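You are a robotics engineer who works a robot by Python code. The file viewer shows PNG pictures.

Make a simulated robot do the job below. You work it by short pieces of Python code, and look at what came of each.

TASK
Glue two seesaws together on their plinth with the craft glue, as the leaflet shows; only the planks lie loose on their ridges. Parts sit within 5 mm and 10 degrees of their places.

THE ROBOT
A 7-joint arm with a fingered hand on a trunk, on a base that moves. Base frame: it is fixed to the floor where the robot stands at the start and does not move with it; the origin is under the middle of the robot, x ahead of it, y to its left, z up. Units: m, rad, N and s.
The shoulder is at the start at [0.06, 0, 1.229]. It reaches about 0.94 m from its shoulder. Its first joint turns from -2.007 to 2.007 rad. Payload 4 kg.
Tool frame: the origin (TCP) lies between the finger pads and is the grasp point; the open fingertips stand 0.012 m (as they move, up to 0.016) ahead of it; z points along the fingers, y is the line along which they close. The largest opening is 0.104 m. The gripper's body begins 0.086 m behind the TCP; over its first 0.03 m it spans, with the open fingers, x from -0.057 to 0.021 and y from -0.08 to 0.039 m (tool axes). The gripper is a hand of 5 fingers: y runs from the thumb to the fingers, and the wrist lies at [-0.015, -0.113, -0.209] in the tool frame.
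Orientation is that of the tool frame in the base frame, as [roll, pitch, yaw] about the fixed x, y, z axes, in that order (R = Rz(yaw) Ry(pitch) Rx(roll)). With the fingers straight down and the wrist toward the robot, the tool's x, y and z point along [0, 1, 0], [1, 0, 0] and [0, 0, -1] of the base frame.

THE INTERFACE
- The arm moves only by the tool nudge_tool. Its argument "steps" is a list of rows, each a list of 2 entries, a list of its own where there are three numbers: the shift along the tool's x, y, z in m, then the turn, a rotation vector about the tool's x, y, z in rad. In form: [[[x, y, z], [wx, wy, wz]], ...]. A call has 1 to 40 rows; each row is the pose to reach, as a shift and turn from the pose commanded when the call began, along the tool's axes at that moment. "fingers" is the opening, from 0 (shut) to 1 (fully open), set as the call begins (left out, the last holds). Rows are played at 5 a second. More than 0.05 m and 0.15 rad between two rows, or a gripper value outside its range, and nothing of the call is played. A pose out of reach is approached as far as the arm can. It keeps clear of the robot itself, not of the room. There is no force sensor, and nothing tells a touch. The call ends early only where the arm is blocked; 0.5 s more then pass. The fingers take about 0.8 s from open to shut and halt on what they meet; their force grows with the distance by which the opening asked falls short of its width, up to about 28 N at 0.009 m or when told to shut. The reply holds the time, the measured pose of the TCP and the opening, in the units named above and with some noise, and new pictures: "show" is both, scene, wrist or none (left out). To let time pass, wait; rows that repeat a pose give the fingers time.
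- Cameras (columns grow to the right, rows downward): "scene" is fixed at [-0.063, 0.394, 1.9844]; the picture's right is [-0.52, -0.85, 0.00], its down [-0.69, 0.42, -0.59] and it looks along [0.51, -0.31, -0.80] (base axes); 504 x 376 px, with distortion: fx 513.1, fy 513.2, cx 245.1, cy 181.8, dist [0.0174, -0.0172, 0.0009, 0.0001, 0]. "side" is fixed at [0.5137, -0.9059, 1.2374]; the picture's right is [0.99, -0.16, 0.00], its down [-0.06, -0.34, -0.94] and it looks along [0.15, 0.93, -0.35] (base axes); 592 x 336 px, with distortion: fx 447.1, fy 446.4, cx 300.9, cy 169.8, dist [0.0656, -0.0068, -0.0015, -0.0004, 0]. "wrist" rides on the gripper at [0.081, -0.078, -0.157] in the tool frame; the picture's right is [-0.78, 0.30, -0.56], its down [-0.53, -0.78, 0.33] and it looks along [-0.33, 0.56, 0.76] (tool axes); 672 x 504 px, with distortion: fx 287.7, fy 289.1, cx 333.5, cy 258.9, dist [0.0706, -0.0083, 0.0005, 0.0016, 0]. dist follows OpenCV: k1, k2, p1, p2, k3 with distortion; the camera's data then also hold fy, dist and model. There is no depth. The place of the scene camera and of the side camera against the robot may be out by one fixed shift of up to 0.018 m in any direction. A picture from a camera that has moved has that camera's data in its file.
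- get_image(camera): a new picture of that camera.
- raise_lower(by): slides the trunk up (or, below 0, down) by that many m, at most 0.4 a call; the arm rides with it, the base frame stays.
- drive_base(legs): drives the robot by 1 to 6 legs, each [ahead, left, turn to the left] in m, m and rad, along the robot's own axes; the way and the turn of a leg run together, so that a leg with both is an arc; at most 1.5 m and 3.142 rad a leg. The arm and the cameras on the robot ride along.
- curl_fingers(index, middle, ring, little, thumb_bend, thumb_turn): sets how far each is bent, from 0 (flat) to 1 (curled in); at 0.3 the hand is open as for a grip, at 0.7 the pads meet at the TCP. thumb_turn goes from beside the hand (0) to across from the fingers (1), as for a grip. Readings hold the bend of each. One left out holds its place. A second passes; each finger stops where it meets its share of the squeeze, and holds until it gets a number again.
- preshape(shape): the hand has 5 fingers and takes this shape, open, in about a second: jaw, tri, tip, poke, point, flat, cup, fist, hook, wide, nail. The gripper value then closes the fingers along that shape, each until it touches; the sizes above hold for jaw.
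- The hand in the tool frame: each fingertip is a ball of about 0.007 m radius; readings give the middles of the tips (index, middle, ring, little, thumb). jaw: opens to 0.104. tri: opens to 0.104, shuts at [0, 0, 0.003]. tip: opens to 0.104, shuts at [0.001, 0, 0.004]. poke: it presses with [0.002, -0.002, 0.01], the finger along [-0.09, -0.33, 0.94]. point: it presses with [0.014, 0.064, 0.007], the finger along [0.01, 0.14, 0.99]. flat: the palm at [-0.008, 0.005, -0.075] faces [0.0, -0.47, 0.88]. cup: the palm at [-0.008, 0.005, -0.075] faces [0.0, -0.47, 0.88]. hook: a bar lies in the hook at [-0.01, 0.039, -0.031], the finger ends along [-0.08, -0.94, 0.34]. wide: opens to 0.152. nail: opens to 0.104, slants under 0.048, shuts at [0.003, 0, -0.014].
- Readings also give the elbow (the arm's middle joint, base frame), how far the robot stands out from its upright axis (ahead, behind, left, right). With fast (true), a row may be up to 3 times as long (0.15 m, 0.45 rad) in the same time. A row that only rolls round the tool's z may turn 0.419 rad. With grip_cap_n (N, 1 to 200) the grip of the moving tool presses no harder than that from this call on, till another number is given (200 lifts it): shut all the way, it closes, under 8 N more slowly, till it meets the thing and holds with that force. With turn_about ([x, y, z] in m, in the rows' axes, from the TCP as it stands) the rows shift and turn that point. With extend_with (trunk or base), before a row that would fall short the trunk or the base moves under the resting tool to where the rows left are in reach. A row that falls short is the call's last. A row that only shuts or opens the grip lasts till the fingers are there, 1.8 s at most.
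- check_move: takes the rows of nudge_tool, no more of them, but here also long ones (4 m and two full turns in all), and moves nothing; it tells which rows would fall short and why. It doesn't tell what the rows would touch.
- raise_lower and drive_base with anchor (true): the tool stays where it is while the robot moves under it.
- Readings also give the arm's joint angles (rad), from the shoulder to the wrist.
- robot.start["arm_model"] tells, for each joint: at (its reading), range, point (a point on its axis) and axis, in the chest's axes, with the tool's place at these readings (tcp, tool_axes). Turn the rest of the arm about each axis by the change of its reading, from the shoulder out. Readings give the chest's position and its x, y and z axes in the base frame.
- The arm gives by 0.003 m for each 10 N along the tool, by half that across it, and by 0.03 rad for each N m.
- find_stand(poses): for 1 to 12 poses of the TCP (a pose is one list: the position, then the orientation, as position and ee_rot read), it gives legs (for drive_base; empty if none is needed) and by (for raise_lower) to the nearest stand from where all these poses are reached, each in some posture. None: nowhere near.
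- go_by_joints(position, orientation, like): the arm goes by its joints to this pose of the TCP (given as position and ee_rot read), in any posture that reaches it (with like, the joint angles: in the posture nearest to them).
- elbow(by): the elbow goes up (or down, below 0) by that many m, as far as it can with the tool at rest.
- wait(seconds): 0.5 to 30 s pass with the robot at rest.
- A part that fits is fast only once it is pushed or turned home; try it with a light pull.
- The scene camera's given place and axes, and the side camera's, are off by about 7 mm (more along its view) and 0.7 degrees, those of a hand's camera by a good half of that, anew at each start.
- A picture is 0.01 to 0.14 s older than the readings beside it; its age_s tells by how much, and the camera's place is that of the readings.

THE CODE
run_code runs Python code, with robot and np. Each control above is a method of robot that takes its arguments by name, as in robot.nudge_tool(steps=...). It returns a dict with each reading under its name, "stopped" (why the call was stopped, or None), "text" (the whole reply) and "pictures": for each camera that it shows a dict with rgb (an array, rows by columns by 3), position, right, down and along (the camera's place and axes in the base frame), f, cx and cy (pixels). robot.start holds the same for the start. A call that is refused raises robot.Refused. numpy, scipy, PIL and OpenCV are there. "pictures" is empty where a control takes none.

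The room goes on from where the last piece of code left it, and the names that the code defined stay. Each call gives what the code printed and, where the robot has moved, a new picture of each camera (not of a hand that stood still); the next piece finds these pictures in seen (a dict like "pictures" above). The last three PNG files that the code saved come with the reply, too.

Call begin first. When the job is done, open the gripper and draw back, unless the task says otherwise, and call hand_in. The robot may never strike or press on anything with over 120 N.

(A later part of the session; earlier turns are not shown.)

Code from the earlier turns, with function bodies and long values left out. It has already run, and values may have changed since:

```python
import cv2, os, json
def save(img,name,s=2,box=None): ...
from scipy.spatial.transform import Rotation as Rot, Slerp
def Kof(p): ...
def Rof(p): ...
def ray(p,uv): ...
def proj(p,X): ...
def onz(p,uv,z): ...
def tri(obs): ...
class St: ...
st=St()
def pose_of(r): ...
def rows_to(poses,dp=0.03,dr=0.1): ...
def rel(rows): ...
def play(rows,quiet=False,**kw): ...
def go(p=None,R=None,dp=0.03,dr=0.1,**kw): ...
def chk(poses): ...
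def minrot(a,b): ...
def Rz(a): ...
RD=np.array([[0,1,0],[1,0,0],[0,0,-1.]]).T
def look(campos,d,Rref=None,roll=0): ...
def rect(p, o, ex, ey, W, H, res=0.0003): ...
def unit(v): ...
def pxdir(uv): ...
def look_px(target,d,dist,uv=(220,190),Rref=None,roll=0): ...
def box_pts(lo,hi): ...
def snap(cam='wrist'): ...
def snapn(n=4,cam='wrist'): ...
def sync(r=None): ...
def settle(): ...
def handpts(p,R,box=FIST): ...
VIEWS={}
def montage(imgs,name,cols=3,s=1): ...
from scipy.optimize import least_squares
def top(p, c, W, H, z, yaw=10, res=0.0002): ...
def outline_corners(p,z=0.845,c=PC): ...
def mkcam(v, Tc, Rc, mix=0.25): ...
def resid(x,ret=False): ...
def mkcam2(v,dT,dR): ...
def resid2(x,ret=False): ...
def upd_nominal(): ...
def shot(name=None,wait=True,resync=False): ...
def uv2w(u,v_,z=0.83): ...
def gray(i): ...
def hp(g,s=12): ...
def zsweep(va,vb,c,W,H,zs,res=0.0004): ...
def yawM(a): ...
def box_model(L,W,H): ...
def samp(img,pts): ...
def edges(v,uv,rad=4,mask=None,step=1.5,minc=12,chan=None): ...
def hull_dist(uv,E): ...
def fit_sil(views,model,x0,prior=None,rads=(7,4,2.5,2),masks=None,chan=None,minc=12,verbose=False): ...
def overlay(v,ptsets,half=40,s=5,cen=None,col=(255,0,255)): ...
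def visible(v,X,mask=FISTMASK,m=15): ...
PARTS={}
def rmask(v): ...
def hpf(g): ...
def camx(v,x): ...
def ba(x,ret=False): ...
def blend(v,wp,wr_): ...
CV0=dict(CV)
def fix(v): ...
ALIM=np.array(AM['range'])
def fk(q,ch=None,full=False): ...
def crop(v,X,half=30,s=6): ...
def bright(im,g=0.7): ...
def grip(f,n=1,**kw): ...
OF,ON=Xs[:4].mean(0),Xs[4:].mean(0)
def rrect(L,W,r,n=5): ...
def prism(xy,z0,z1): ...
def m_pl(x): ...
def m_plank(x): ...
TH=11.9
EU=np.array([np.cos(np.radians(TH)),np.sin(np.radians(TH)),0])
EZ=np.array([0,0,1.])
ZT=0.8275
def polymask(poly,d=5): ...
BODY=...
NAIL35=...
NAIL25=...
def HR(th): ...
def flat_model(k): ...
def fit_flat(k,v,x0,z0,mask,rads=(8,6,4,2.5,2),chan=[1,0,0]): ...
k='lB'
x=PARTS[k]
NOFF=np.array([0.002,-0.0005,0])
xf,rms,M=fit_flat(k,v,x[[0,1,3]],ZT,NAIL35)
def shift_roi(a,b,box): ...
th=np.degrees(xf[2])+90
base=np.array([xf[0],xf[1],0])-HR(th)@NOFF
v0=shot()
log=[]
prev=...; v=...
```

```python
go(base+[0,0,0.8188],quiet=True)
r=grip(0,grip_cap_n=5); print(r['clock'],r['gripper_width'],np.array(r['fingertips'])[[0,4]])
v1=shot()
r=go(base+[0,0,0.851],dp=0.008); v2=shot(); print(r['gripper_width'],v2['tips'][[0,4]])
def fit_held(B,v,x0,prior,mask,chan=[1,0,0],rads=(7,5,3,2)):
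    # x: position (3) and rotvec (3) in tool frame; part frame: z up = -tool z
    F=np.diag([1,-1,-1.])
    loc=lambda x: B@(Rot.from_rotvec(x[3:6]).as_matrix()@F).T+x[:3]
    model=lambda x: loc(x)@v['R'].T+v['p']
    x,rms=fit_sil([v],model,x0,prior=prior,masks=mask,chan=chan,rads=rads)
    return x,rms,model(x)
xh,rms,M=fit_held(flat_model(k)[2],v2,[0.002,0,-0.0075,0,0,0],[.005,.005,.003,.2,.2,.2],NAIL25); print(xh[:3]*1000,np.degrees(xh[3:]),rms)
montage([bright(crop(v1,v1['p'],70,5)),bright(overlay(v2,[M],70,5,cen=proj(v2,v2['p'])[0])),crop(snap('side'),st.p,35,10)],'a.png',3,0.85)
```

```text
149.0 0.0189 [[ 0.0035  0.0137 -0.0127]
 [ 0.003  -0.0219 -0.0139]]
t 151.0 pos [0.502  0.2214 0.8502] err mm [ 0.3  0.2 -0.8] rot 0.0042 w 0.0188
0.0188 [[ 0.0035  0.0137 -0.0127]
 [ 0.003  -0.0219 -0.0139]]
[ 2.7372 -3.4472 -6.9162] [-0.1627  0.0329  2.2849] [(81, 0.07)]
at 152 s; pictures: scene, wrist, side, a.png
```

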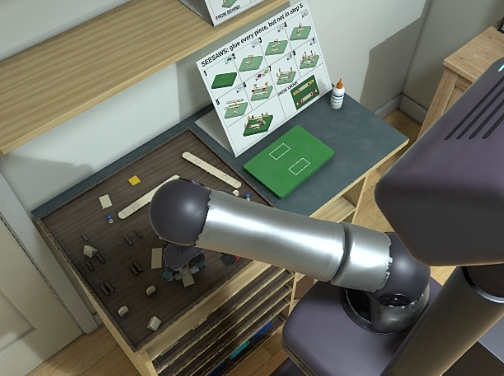

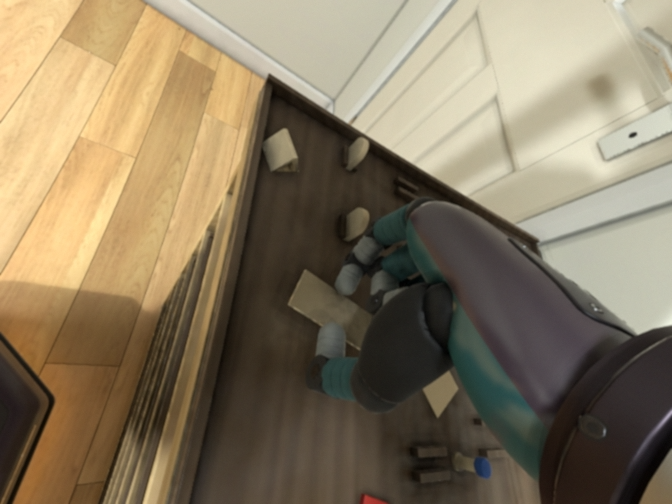

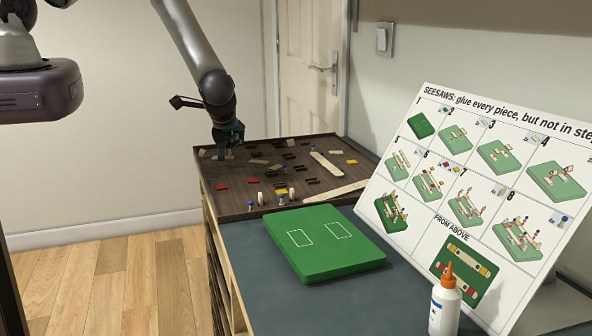

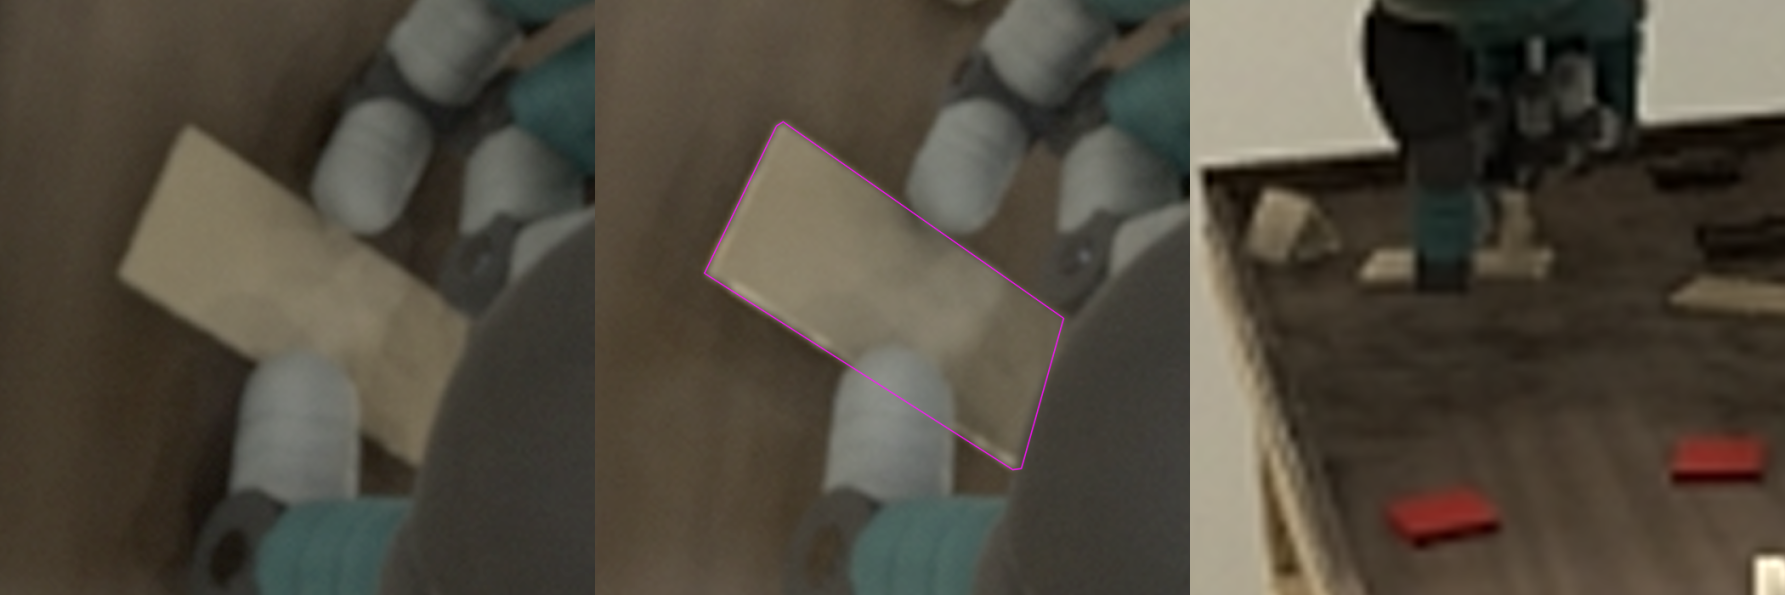

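```python
go(base+[0,0,0.8195],dp=0.006); v3=shot()
xa,rms,M3=fit_flat(k,v3,[*(v3['p']+v3['R']@xh[:3])[:2],xf[2]],ZT,NAIL25); print('before release',xa,np.degrees(xa[2]),rms)
r=grip(0.035/0.104); v4=shot(); print(r['clock'],r['gripper_width'])
xb,rms,M4=fit_flat(k,v4,xa,ZT,NAIL35); print('after release',xb,np.degrees(xb[2]),rms)
go(base+[0,0,0.865],dp=0.01); v5=shot()
xc,rms,M5=fit_flat(k,v5,xb,ZT,NAIL35); print('after lift',xc,np.degrees(xc[2]),rms)
PARTS[k][[0,1,3]]=xc
montage([bright(overlay(a,[b],70,4)) for a,b in [(v3,M3),(v4,M4),(v5,M5)]],'a.png',3)
```

```text
t 153.1 pos [0.5034 0.2211 0.8204] err mm [ 1.7 -0.1  0.9] rot 0.0031 w 0.0193
before release [ 0.5     0.2169 -0.1457] -8.34686363093928 [(77, 0.42)]
155.1 0.0368
after release [ 0.4999  0.217  -0.1474] -8.445095080003828 [(90, 0.43)]
t 157.1 pos [0.5019 0.2215 0.863 ] err mm [ 0.2  0.3 -2. ] rot 0.0031 w 0.0351
after lift [ 0.5011  0.2174 -0.1411] -8.087223509994246 [(101, 0.08)]
at 158 s; pictures: scene, wrist, side, a.png
```

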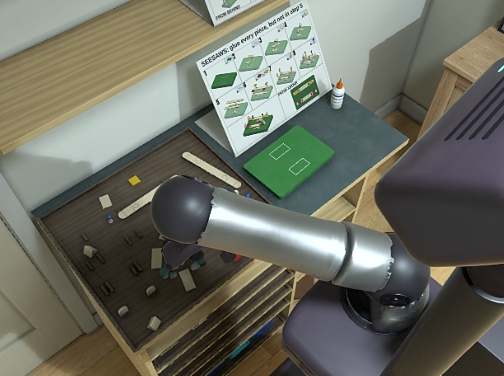

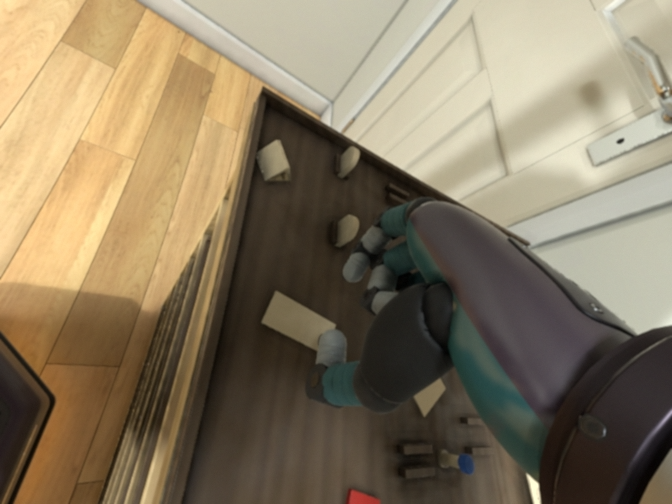

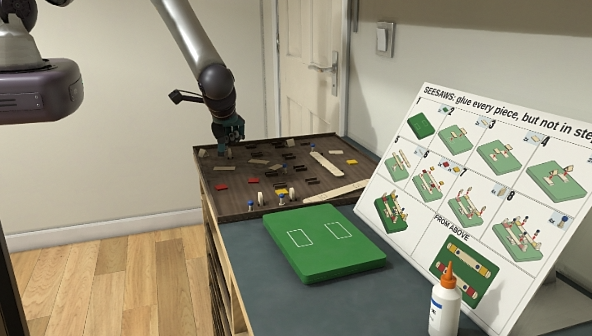

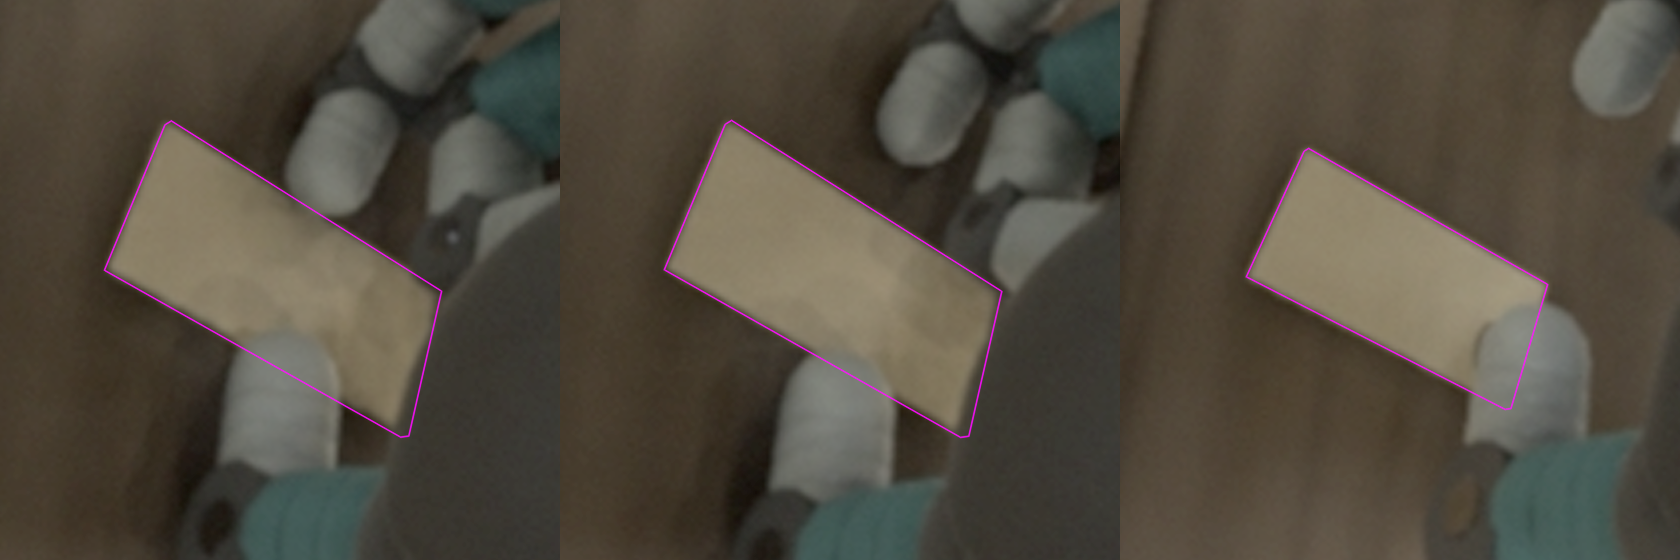

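```python
ZTAB=0.8225
for kk in ['G0','G1','L2','w3']:
    q=CV0[kk]; M=Rof(q['raw']).T; q['position']=q['raw']['position']+M@st.dT; q['right'],q['down'],q['along']=(M@Rot.from_rotvec(st.dR).as_matrix()).T
BV=[CV0['G0'],CV0['G1'],CV0['L2'],VIEWS['c5'],VIEWS['c6']]
def rings(prof,n=24):
    a=np.linspace(0,2*np.pi,n,endpoint=False)
    return np.vstack([np.c_[r*np.cos(a),r*np.sin(a),np.full(n,z)] for z,r in prof])
OR=[1,0,-1]
def m_noz(x): return rings([(x[2]-x[3],x[4]),(x[2],x[5])])+[x[0],x[1],0]
tips=[(196.5,191),(279,132.5),(242,460),(413.5,165),(366,102)]
print(tri(list(zip(BV,tips))))
x0=tri(list(zip(BV,tips)))[0]
def prof_b(x): return [(0,x[2]-0.002),(0.002,x[2]),(x[3],x[2]),(x[4],0.009)]
def m_b(x): return rings(prof_b(x))+[x[0],x[1],ZTAB]
xb,rms=fit_sil([BV[0],BV[1],BV[3],BV[4]],m_b,[x0[0],x0[1],0.017,0.07,0.08],prior=[.005,.005,.003,.005,.005],minc=60,rads=(5,3,2)); print(xb,rms)
H=x0[2]-ZTAB
CAP=[(0.080,0.009),(0.091,0.009)];NOZ=[(0.091,0.0045),(H,0.0015)]
montage([overlay(v,[m_b(xb),rings(CAP)+[x0[0],x0[1],ZTAB],rings(NOZ)+[x0[0],x0[1],ZTAB]],h,s) for v,h,s in [(BV[1],100,4),(BV[0],66,6),(BV[4],50,8),(BV[2],66,6)]],'a.png',2)
```

```text
(array([ 0.7825, -0.4669,  0.9203]), [36.0, 20.4, 16.9, 8.0, 9.9])
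[ 0.7831 -0.4632  0.0183  0.0675  0.0778] [(56, 1.1), (92, 0.46), (57, 0.58), (67, 0.27)]
at 158 s; pictures: a.png
```

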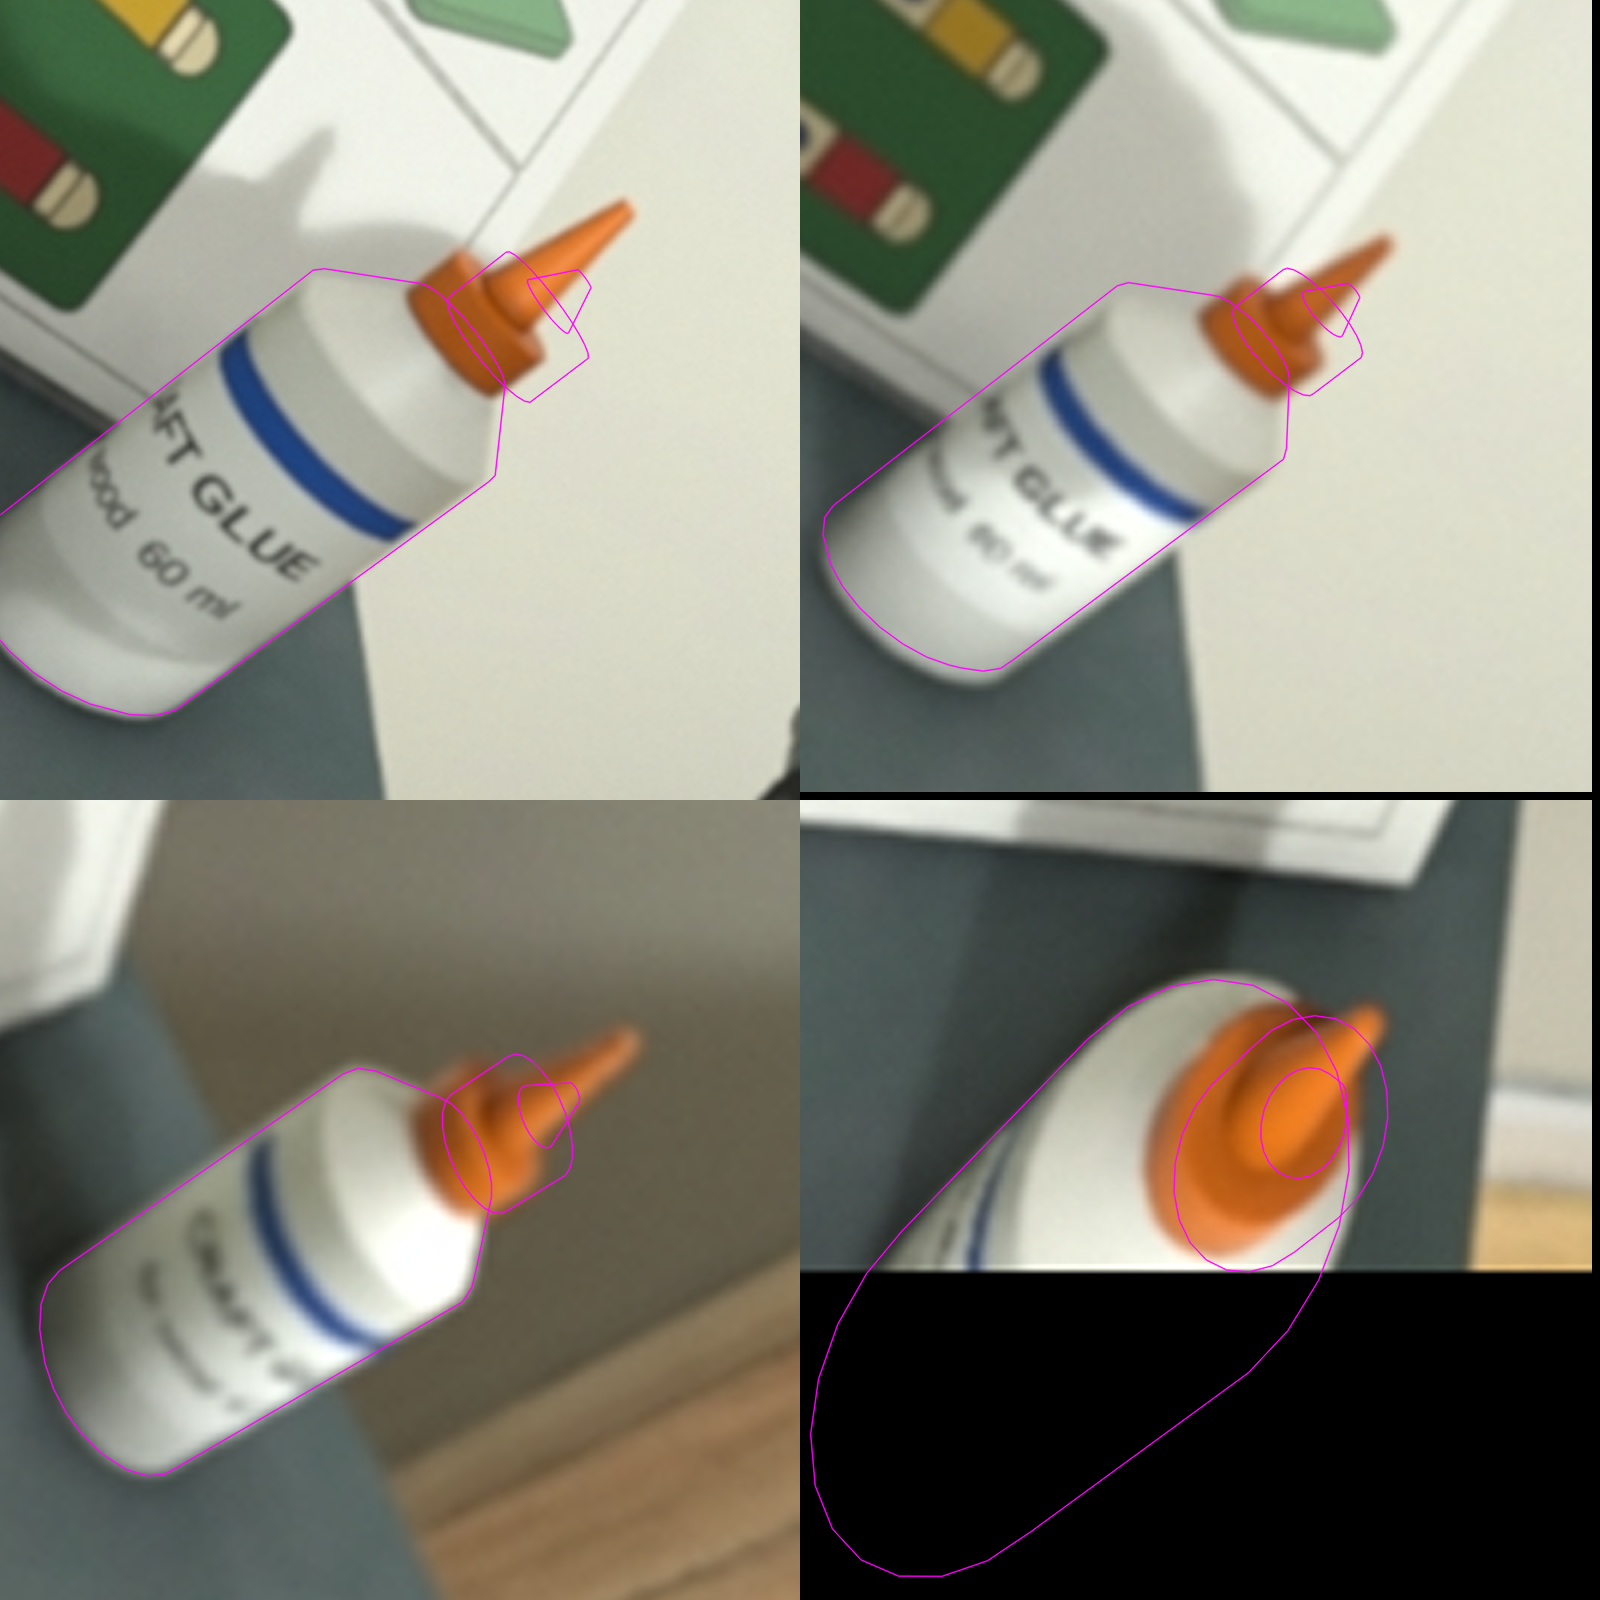

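```python
def contour_of(v,score,cen,half,frac=0.5,s=4,minarea=20):
    c=np.round(cen).astype(int); x0,y0=max(c[0]-half,0),max(c[1]-half,0)
    sub=v['rgb'][y0:c[1]+half,x0:c[0]+half].astype('f4'); g=cv2.resize(score(sub),None,fx=s,fy=s,interpolation=cv2.INTER_CUBIC)
    m=g>frac
    cs,_=cv2.findContours(m.astype('u1'),cv2.RETR_EXTERNAL,cv2.CHAIN_APPROX_NONE)
    cs=[q for q in cs if cv2.contourArea(q)>minarea*s*s]
    if not cs: return np.zeros((0,2))
    q=max(cs,key=cv2.contourArea).reshape(-1,2)[::3]
    ok=(q[:,0]>1)&(q[:,1]>1)&(q[:,0]<g.shape[1]-2)&(q[:,1]<g.shape[0]-2)
    return (q[ok]+0.5)/s-0.5+[x0,y0]
def orange(im): 
    a=im[...,0]-1.25*im[...,1]+0.25*im[...,2]
    return a/np.percentile(a[a>0.4*a.max()],40)
def union_dist(v,pieces,E): return np.min([hull_dist(proj(v,P_),E) for P_ in pieces],0)
Es=[contour_of(v,orange,proj(v,[0.783,-0.463,0.915])[0],h) for v,h in zip(BV,(35,50,40,25,25))]
def pieces(x): return [rings([(x[2],x[4]),(x[3],x[4])])+[x[0],x[1],ZTAB],rings([(x[3],x[5]),(x[6],x[7])])+[x[0],x[1],ZTAB]]
def res(x):
    return np.concatenate([union_dist(dict(v,cx=v['cx']+x[8+2*i],cy=v['cy']+x[9+2*i]),pieces(x),E) for i,(v,E) in enumerate(zip(BV,Es))]+[x[8:]*2])
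s=least_squares(res,[0.783,-0.463,0.076,0.087,0.009,0.0045,0.111,0.0015]+[0]*10,loss='soft_l1',f_scale=0.5,x_scale=[.001]*8+[1]*10); xo=s.x; print(xo)
montage([overlay(v,[m_b(xb)]+pieces(xo),h,s_) for v,h,s_ in [(BV[1],100,4),(BV[0],66,6),(BV[4],50,8),(BV[2],66,6)]],'a.png',2,0.7)
def RB(psi,al):  # upright side grasp: tool z along heading psi, tilted down by al, x up
    z=np.array([np.cos(np.radians(psi))*np.cos(np.radians(al)),np.sin(np.radians(psi))*np.cos(np.radians(al)),-np.sin(np.radians(al))])
    x=unit(EZ-z*z[2]); return np.c_[x,np.cross(z,x),z]
def RI_(psi,be):  # inverted: x down
    R=RB(psi,be); return R@np.diag([-1,-1,1.])
B0=np.array([xo[0],xo[1],ZTAB])
for psi in (10,20,30):
    R=RB(psi,12); pg=B0+[0,0,0.048]
    print(psi,pg+R@np.array([-0.015,-0.113,-0.209]))
    print(chk([(np.array([0.55,0.1,0.98]),HR(30)),(np.array([0.62,-0.40,1.02]),RB(10,45)),(pg-0.1*R[:,2]+[0,0,0.05],R),(pg,R)]))
```

```text
[ 0.7843 -0.4646  0.0766  0.086   0.0092  0.0049  0.1099  0.0015 -1.1424  1.2084 -1.868  -0.6025  0.1863  0.0617  0.7934 -0.2068  0.5435  0.5228]
10 [ 0.5602 -0.3893  0.8993]
every row is in reach
fingertips at the last pose, as now bent (base frame): [[0.776, -0.491, 0.874], [0.736, -0.469, 0.871], [0.725, -0.468, 0.857], [0.717, -0.468, 0.847], [0.767, -0.442, 0.874]]
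20 [ 0.5506 -0.4294  0.8993]
every row is in reach
fingertips at the last pose, as now bent (base frame): [[0.781, -0.492, 0.874], [0.738, -0.477, 0.871], [0.726, -0.478, 0.857], [0.718, -0.48, 0.847], [0.763, -0.446, 0.874]]
30 [ 0.548  -0.4705  0.8993]
every row is in reach
fingertips at the last pose, as now bent (base frame): [[0.786, -0.493, 0.874], [0.741, -0.485, 0.871], [0.73, -0.488, 0.857], [0.722, -0.491, 0.847], [0.76, -0.45, 0.874]]
at 158 s; pictures: scene, wrist, side, a.png
```

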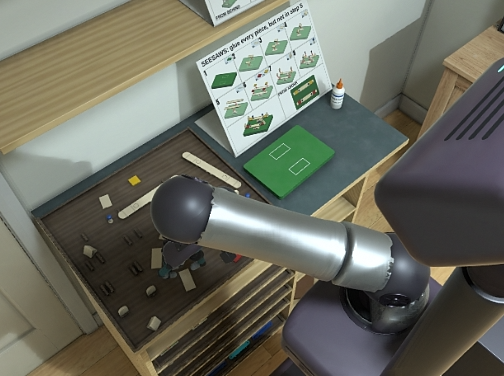

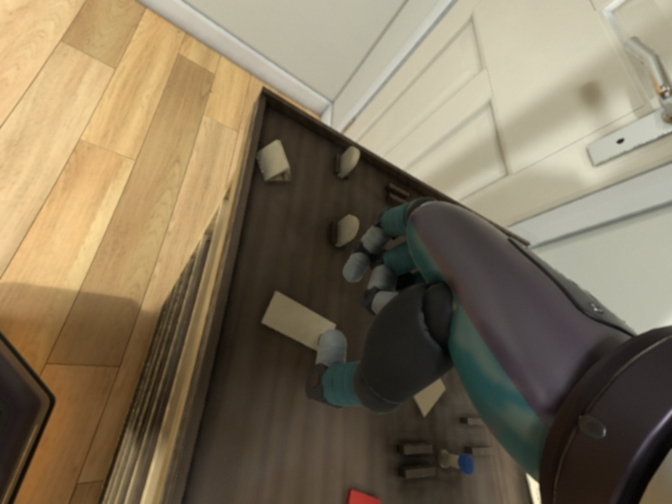

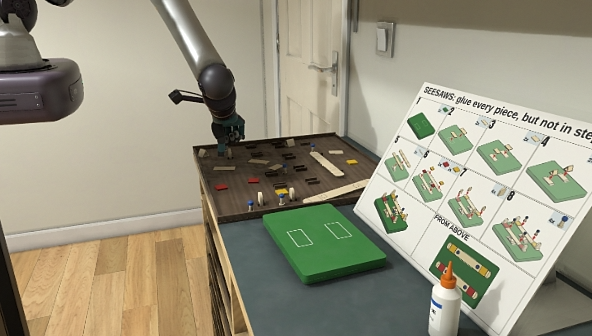

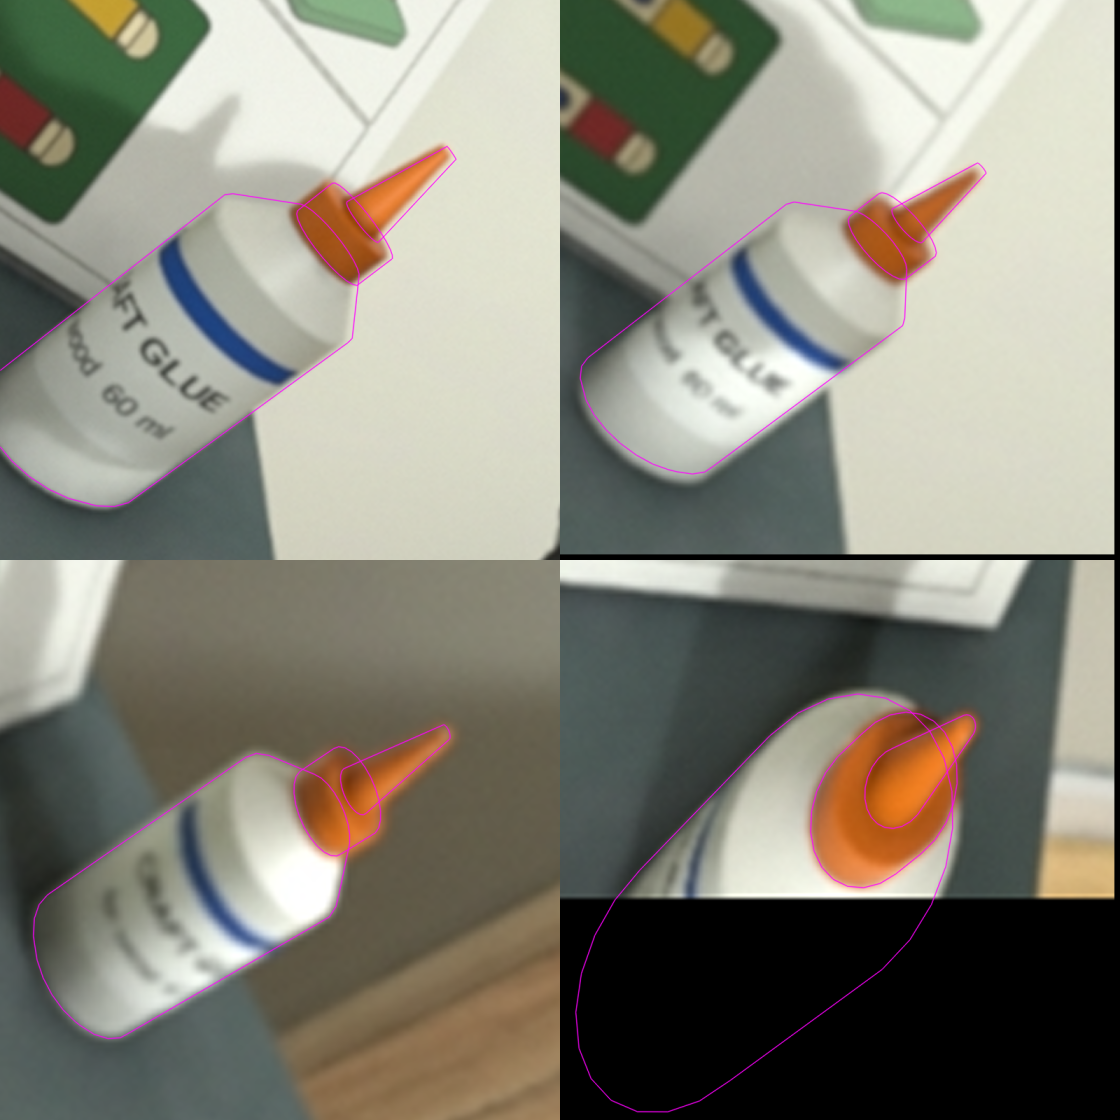

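```python
B0=np.array([xo[0],xo[1],ZTAB]); BORIG=B0.copy()
BPROF=[(0,0.016),(0.002,0.018),(0.066,0.018),(0.076,0.009)]
BCAP=rings([(0.0766,0.0092),(0.086,0.0092)]);BNOZ=rings([(0.086,0.0049),(0.110,0.0015)]);BBODY=rings(BPROF)
go(st.p*[1,1,0]+[0,0,0.95])
Rg=RB(25,12); pg=B0+[0,0,0.047]
play(rows_to([(np.array([0.57,0.0,0.99]),HR(20)),(np.array([0.63,-0.35,1.02]),RB(10,50))]))
r=robot.preshape(shape='tri'); grip(0.07/0.104,grip_cap_n=8)
r=go(pg-0.10*Rg[:,2]+[0,0,0.05],Rg); print(r['joint angles'],r['elbow'])
v=shot('b0',resync=True)
def inv_path(Rup,psi,be):
    Rm=RB((psi+25)/2,30)@Rot.from_euler('z',-90,degrees=True).as_matrix()
    return Rm,RI_(psi,be)
for sg in (-90,90):
    Rm=RB(10,30)@Rot.from_euler('z',sg,degrees=True).as_matrix(); print(sg,'x',Rm[:,0])
    print(chk([(np.array([0.64,-0.30,1.02]),RB(20,20)),(np.array([0.64,-0.25,1.02]),Rm),(np.array([0.66,-0.21,1.0]),RI_(5,25)),(np.array([0.66,-0.21,0.895]),RI_(5,25)),(np.array([0.72,-0.11,0.895]),RI_(5,25)),(np.array([0.76,-0.29,0.895]),RI_(5,25))]))
```

```text
t 158.8 pos [0.5026 0.2216 0.9483] err mm [ 0.9  0.4 -1.7] rot 0.0031 w 0.0351
t 166.3 pos [ 0.6312 -0.3494  1.0188] err mm [ 1.2  0.6 -1.2] rot 0.0056 w 0.0351
t 170.9 pos [ 0.6964 -0.5049  0.9378] err mm [ 0.8  1.  -2.5] rot 0.0088 w 0.0697
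[0.946, 1.58, -0.449, 0.946, 2.501, 1.133, -0.965] [0.3998, -0.26, 1.2276]
-90 x [-0.1736  0.9848  0.    ]
would fall short: row 3, 4, 5, 6 (row 3: joint 6, 7 at its end (1 is at the shoulder); short by 0.031 m and 0.995 rad; another posture of the arm reaches the last pose; with extend_with the robot looks for a place from which the rows are in reach)
fingertips at the last pose, as now bent (base frame): [[0.758, -0.249, 0.886], [0.765, -0.248, 0.902], [0.723, -0.301, 0.942], [0.721, -0.302, 0.955], [0.768, -0.333, 0.895]]
90 x [ 0.1736 -0.9848  0.    ]
would fall short: row 3 (row 3: joint 5 at its end (1 is at the shoulder); short by 0.036 m and 3.473 rad; another posture of the arm reaches the last pose; with extend_with the robot looks for a place from which the rows are in reach)
fingertips at the last pose, as now bent (base frame): [[0.758, -0.249, 0.886], [0.765, -0.248, 0.902], [0.723, -0.301, 0.942], [0.721, -0.302, 0.955], [0.768, -0.333, 0.895]]
at 171 s; pictures: scene, wrist, side
```

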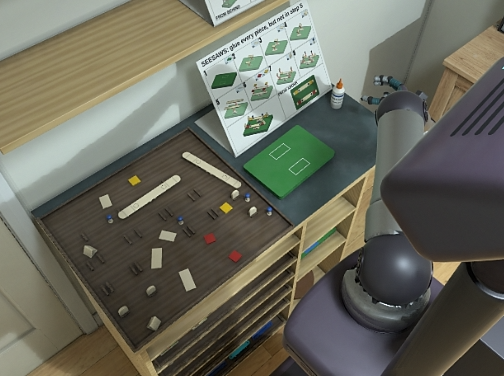

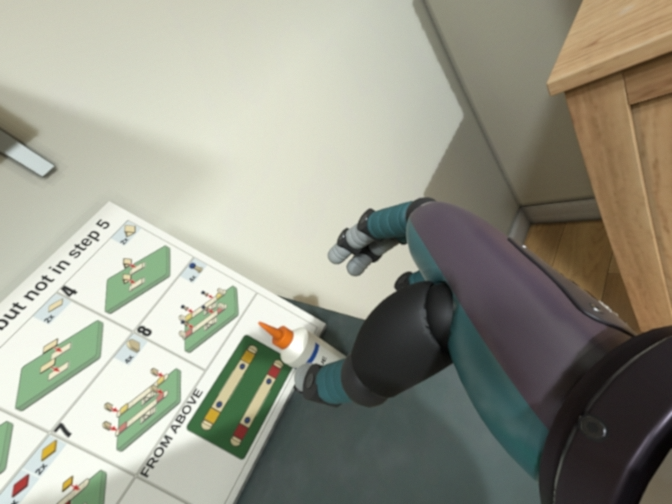

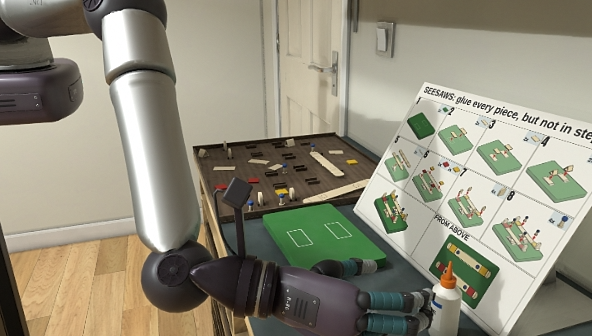

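```python
def ik(p,R,q0,w=0.02):
    q0=np.array(q0,float)
    def f(q):
        pp,RR=fk(q); return np.r_[(pp-p)*100,Rot.from_matrix(RR@R.T).as_rotvec()*20,w*(q-q0)]
    s=least_squares(f,np.clip(q0,ALIM[:,0]+0.02,ALIM[:,1]-0.02),bounds=(ALIM[:,0]+0.01,ALIM[:,1]-0.01))
    return s.x,np.linalg.norm(s.fun[:6])
qa=np.array(st.last['joint angles']); qB=qa.copy(); qB[4]-=np.pi;qB[5]*=-1;qB[6]+=np.pi
q=qB
for nm,pp,RR in [('grasp',pg,Rg),('lift',np.array([0.64,-0.38,1.05]),RB(20,20)),('mid',np.array([0.64,-0.25,1.02]),RB(10,30)@Rot.from_euler('z',-90,degrees=True).as_matrix()),('inv',np.array([0.66,-0.21,1.0]),RI_(5,25)),('low',np.array([0.66,-0.21,0.895]),RI_(5,25))]:
    q,e=ik(pp,RR,q); print(nm,q.round(2),round(e,3),'elbow',fk(q,full=True)[2][3])
    if nm=='lift': qL=q
go(pg-0.16*Rg[:,2]+[0,0,0.12],Rg)
pF=np.array([0.58,-0.40,1.10]); go(pF,RB(15,20))
qF,e=ik(pF,RB(15,20),qL); print(qF,e)
def gj(p,R,like=None):
    kw={} if like is None else {'like':[float(a) for a in like]}
    r=robot.go_by_joints(position=[float(a) for a in p],orientation=Rot.from_matrix(R).as_euler('xyz').tolist(),**kw)
    st.last=r; pm,Rm=pose_of(r); st.ok=(not r['stopped']) and np.linalg.norm(pm-p)<0.008
    st.p,st.R=(np.array(p,float),R) if st.ok else (pm,Rm)
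    print('gj t',r['clock'],pm,r['stopped'],r['joint angles'],r['elbow']); return r
r=gj(pF,RB(15,20),qF)
Rm=RB(10,30)@Rot.from_euler('z',-90,degrees=True).as_matrix()
print(chk([(pg-0.1*Rg[:,2]+[0,0,0.05],Rg),(pg,Rg),(np.array([0.64,-0.38,1.02]),RB(20,20)),(np.array([0.64,-0.25,1.02]),Rm),(np.array([0.66,-0.21,1.0]),RI_(5,25)),(np.array([0.66,-0.21,0.895]),RI_(5,25)),(np.array([0.72,-0.11,0.895]),RI_(5,25)),(np.array([0.76,-0.29,0.895]),RI_(5,25))]))
```

```text
grasp [ 0.88  1.83 -0.38  0.55 -0.56 -0.89  2.14] 0.0 elbow [ 0.4066 -0.2388  1.1392]
lift [ 0.65  1.05 -0.52  1.8  -0.54 -1.19  1.94] 0.0 elbow [ 0.421  -0.1572  1.4042]
mid [ 0.4   1.38 -0.71  1.79 -0.37 -2.    0.65] 0.0 elbow [ 0.4858 -0.0963  1.2954]
inv [ 0.23  1.42 -1.04  1.62 -0.92 -2.   -0.59] 0.0 elbow [ 0.4966 -0.0387  1.2813]
low [ 0.3   1.63 -0.92  1.46 -0.82 -1.92 -0.68] 0.0 elbow [ 0.4976 -0.0616  1.2101]
t 173.2 pos [ 0.6425 -0.5312  1.0219] err mm [ 0.1 -0.5 -0.9] rot 0.004 w 0.0697
t 175.0 pos [ 0.5813 -0.401   1.1013] err mm [ 1.3 -1.   1.3] rot 0.006 w 0.0697
[ 0.6848  0.8954 -0.603   1.953  -0.6136 -1.2079  1.9736] 5.281268824937462e-06
gj t 179.9 [ 0.5795 -0.4003  1.1022] None [0.686, 0.897, -0.6, 1.951, -0.609, -1.21, 1.969] [0.3891, -0.1491, 1.4496]
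every row is in reach
fingertips at the last pose, as now bent (base frame): [[0.756, -0.248, 0.885], [0.764, -0.247, 0.902], [0.721, -0.3, 0.941], [0.72, -0.302, 0.954], [0.766, -0.333, 0.894]]
at 180 s; pictures: scene, wrist, side
```

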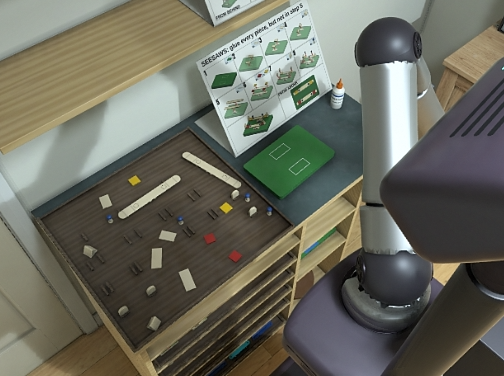

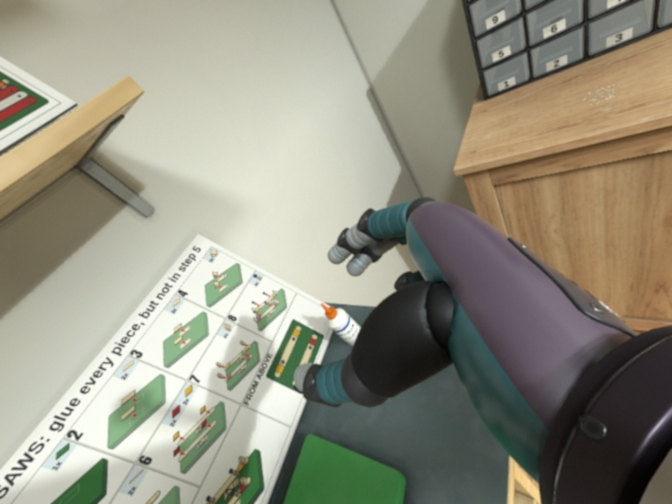

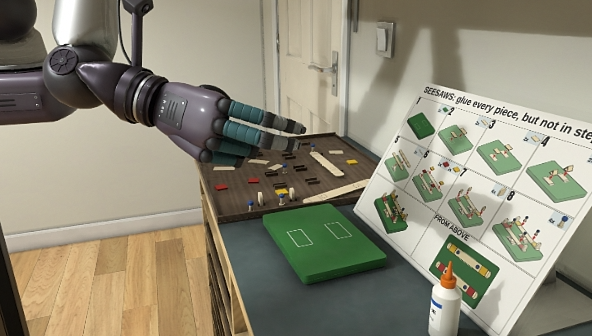

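```python
def bottle_frame(axis):
    return minrot(EZ,axis)
def fit_bottle(v,base,axis,prior_p=0.003,prior_a=0.05,free_z=True,half=45):
    base=np.array(base,float); axis=unit(axis)
    E=contour_of(v,orange,proj(v,base+axis*0.092)[0],half)
    def pose(x):
        ax=Rot.from_rotvec(x[3:6]).apply(axis); return base+axis*0.047+x[:3]-ax*0.047,ax
    def pcs(x):
        b,ax=pose(x); F=bottle_frame(ax); return [BCAP@F.T+b,BNOZ@F.T+b]
    pp=np.array(prior_p)*np.ones(3)
    s=least_squares(lambda x: np.r_[union_dist(v,pcs(x),E)*0.35,x[:3]/pp,x[3:]/prior_a],np.zeros(6),loss='soft_l1',f_scale=0.3,x_scale=[.001]*3+[.02]*3)
    b,ax=pose(s.x); F=bottle_frame(ax)
    return b,ax,float(np.median(np.abs(union_dist(v,pcs(s.x),E)))),pcs(s.x)+[BBODY@F.T+b]
HB=0.047
def bottle_grasp_pose(B,R): return B+[0,0,HB]-R@np.array([0,-0.0005,0.001])
pg=bottle_grasp_pose(B0,Rg)
fw=unit(Rg[:,2]*[1,1,0])
go(pg-0.09*fw+[0,0,0.05],Rg)
r=go(pg-0.05*fw+[0,0,0.004],Rg,dp=0.015); print(r['joint angles'])
v=shot('b1',resync=True)
b,ax,e,pcs=fit_bottle(v,B0,EZ,prior_p=[.003,.003,.0003],prior_a=0.003); print(b,b-B0,e)
montage([overlay(v,pcs,100,4)],'a.png',1)
```

```text
t 182.4 pos [ 0.701  -0.5037  0.9197] err mm [-1.  -0.2 -0. ] rot 0.0052 w 0.0697
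t 183.9 pos [ 0.7374 -0.4862  0.8738] err mm [-0.9  0.4  0.1] rot 0.0052 w 0.0697
[0.937, 1.775, -0.396, 0.677, -0.595, -0.997, 2.145]
[ 0.7811 -0.4644  0.8222] [-0.0031  0.0002 -0.0003] 0.3037989183056453
at 184 s; pictures: scene, wrist, side, a.png
```

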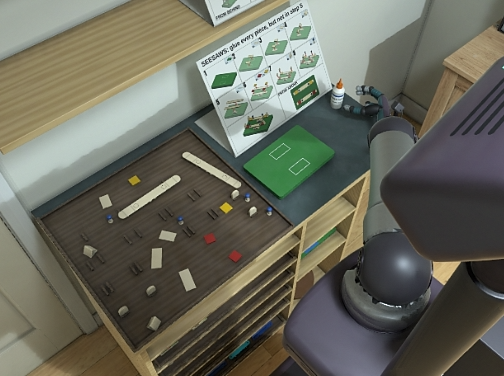

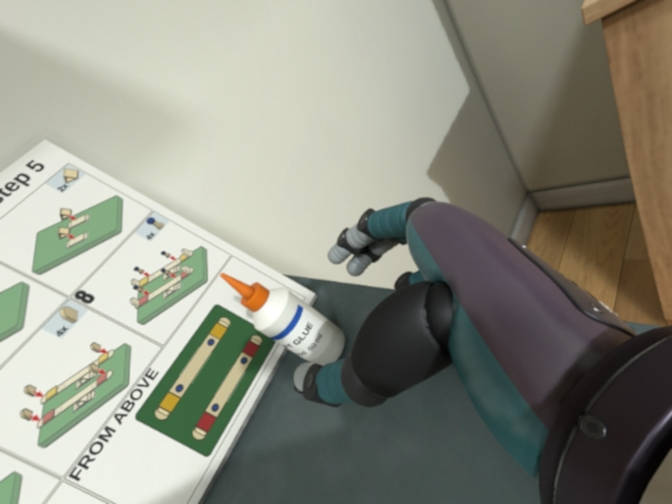

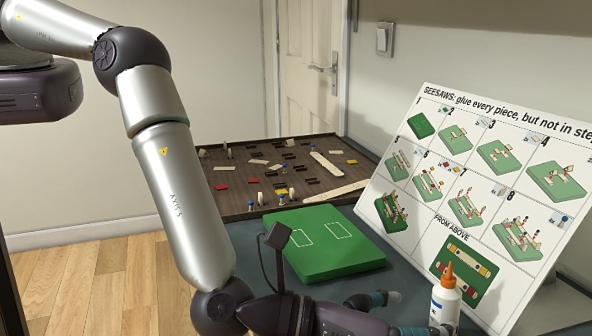

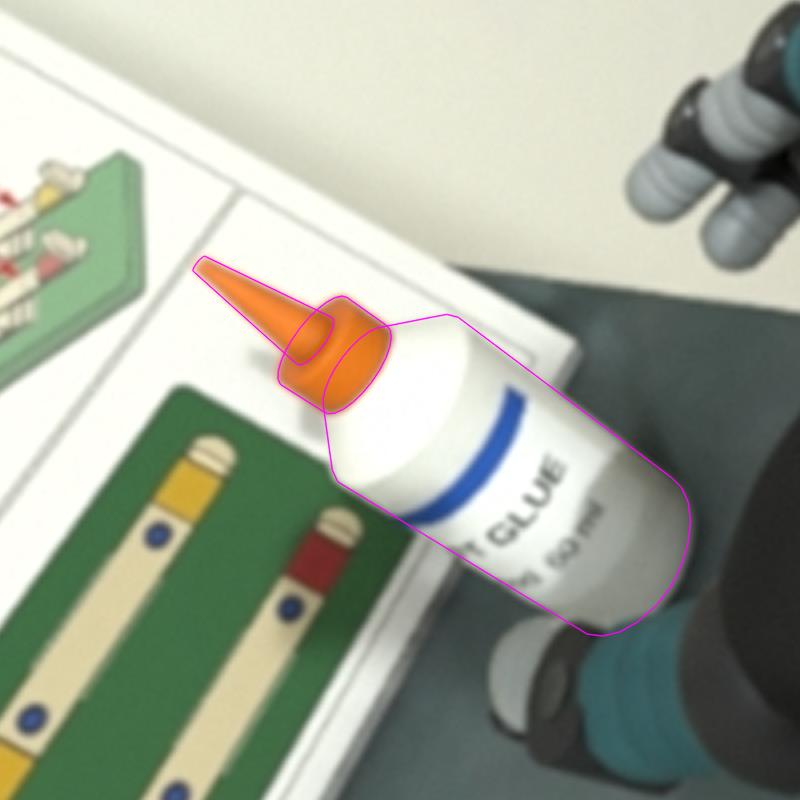

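```python
B0=np.array([0.783,-0.4645,ZTAB]); pg=bottle_grasp_pose(B0,Rg)
r=go(pg,Rg,dp=0.012); v0=shot('b2')
r=grip(0,grip_cap_n=5); v1=shot('b3'); print(r['gripper_width'],np.array(r['fingertips']))
r=go(pg+[0,0,0.03],dp=0.01); v2=shot('b4')
ims=[]
for v,dz in((v0,0),(v1,0),(v2,0.03)):
    b,ax,e,pcs=fit_bottle(v,B0+[0,0,dz],EZ,prior_p=[.002,.002,.001],prior_a=0.05)
    print(b,ax,e,'tip tool',v['R'].T@(b+0.11*ax-v['p']),'axis tool',v['R'].T@ax)
    ims.append(overlay(v,pcs,100,3))
montage(ims,'a.png',3)
```

```text
t 186.3 pos [ 0.7827 -0.465   0.8677] err mm [ 0.4  0.4 -2. ] rot 0.0065 w 0.0697
0.0299 [[ 0.0086  0.0199  0.0036]
 [-0.0083  0.0198  0.0039]
 [-0.0241 -0.0072 -0.0612]
 [-0.0356 -0.0071 -0.0672]
 [ 0.0001 -0.0276  0.0025]]
t 190.9 pos [ 0.7845 -0.4653  0.8981] err mm [ 2.2  0.1 -1.6] rot 0.0058 w 0.0298
[ 0.784  -0.4646  0.8206] [-0.0047  0.0029  1.    ] 0.22986645857506283 tip tool [ 0.0622 -0.0007 -0.0117] axis tool [ 0.9784 -0.0064 -0.2064]
[ 0.7836 -0.4629  0.8205] [-0.0106  0.0026  0.9999] 0.22522027620772178 tip tool [ 0.062  -0.0026 -0.012 ] axis tool [ 0.9773 -0.0085 -0.2119]
[ 0.7849 -0.4625  0.8514] [-0.0177 -0.0103  0.9998] 0.2313868147159488 tip tool [ 0.0616 -0.0025 -0.0133] axis tool [ 0.975  0.001 -0.222]
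at 191 s; pictures: scene, wrist, side, a.png
```

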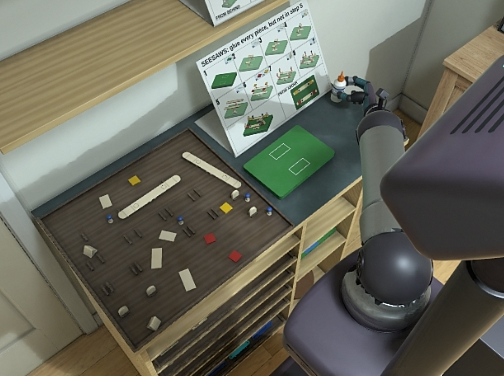

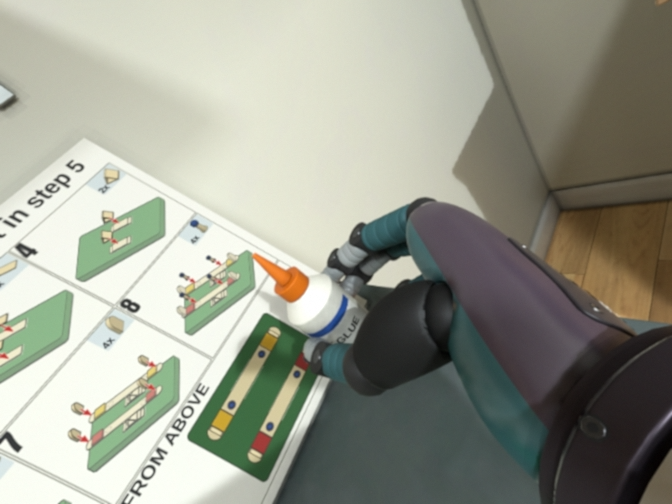

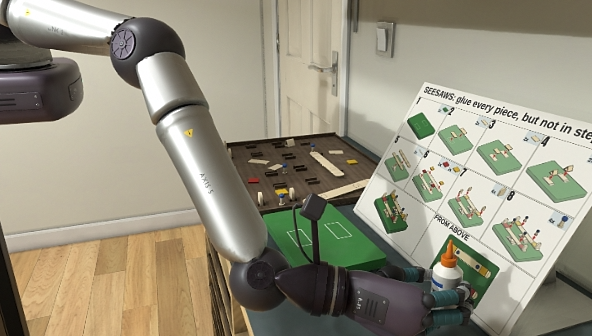

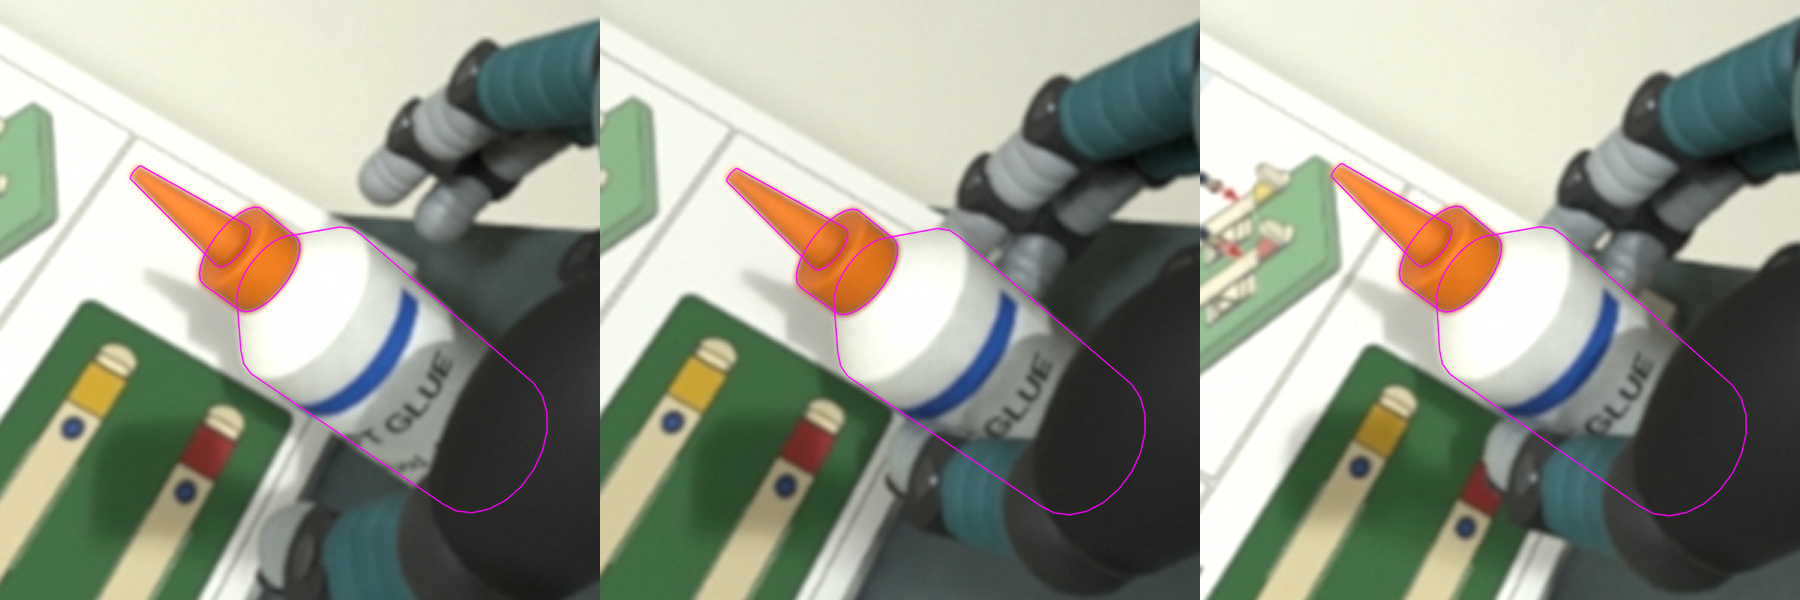

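```python
st.tip=np.array([0.0618,-0.0025,-0.0128]); st.bax=unit([0.976,-0.003,-0.217])
def held_bottle(v,prior_p=0.0015,prior_a=0.05):
    ax=v['R']@st.bax; b=v['p']+v['R']@st.tip-0.11*ax
    b,ax,e,pcs=fit_bottle(v,b,ax,prior_p=prior_p,prior_a=prior_a)
    return v['R'].T@(b+0.11*ax-v['p']),v['R'].T@ax,e,pcs
RINV=RI_(-10,25); RMID=RB(5,30)@Rot.from_euler('z',-90,degrees=True).as_matrix()
tipw=ON+[0,0,0.07]
path=[(np.array([0.74,-0.45,0.99]),RB(22,15)),(np.array([0.65,-0.33,1.0]),RB(15,20)),(np.array([0.645,-0.26,1.0]),RMID),(tipw-RINV@st.tip,RINV)]
print(chk(path))
r=play(rows_to(path[:3],0.03,0.1)); v=shot(); print(r['joint angles'],held_bottle(v)[:3])
r=go(*path[3]); v=shot(resync=True); print(r['joint angles'],r['elbow']); hb=held_bottle(v); print(hb[:3])
montage([overlay(v,hb[3],100,4)],'a.png',1)
```

```text
every row is in reach
fingertips at the last pose, as now bent (base frame): [[0.675, -0.198, 0.952], [0.682, -0.2, 0.967], [0.623, -0.216, 1.011], [0.623, -0.216, 1.023], [0.669, -0.245, 0.96]]
t 197.9 pos [ 0.6463 -0.2607  0.9977] err mm [ 1.3 -0.7 -2.3] rot 0.0065 w 0.0298
[0.309, 1.51, -0.785, 1.766, -0.119, -1.976, 0.77] (array([ 0.0608, -0.0007, -0.0119]), array([ 0.977 ,  0.0085, -0.2129]), 0.3042360153218473)
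t 202.0 pos [ 0.6727 -0.2184  0.9619] err mm [ 2.2 -0.7 -1.2] rot 0.0112 w 0.031
[0.054, 1.689, -1.175, 1.709, -0.386, -1.958, -0.318] [0.495, 0.0279, 1.1888]
(array([ 0.0612, -0.001 , -0.0131]), array([ 0.9748,  0.0277, -0.2215]), 0.3704442484673649)
at 202 s; pictures: scene, wrist, side, a.png
```

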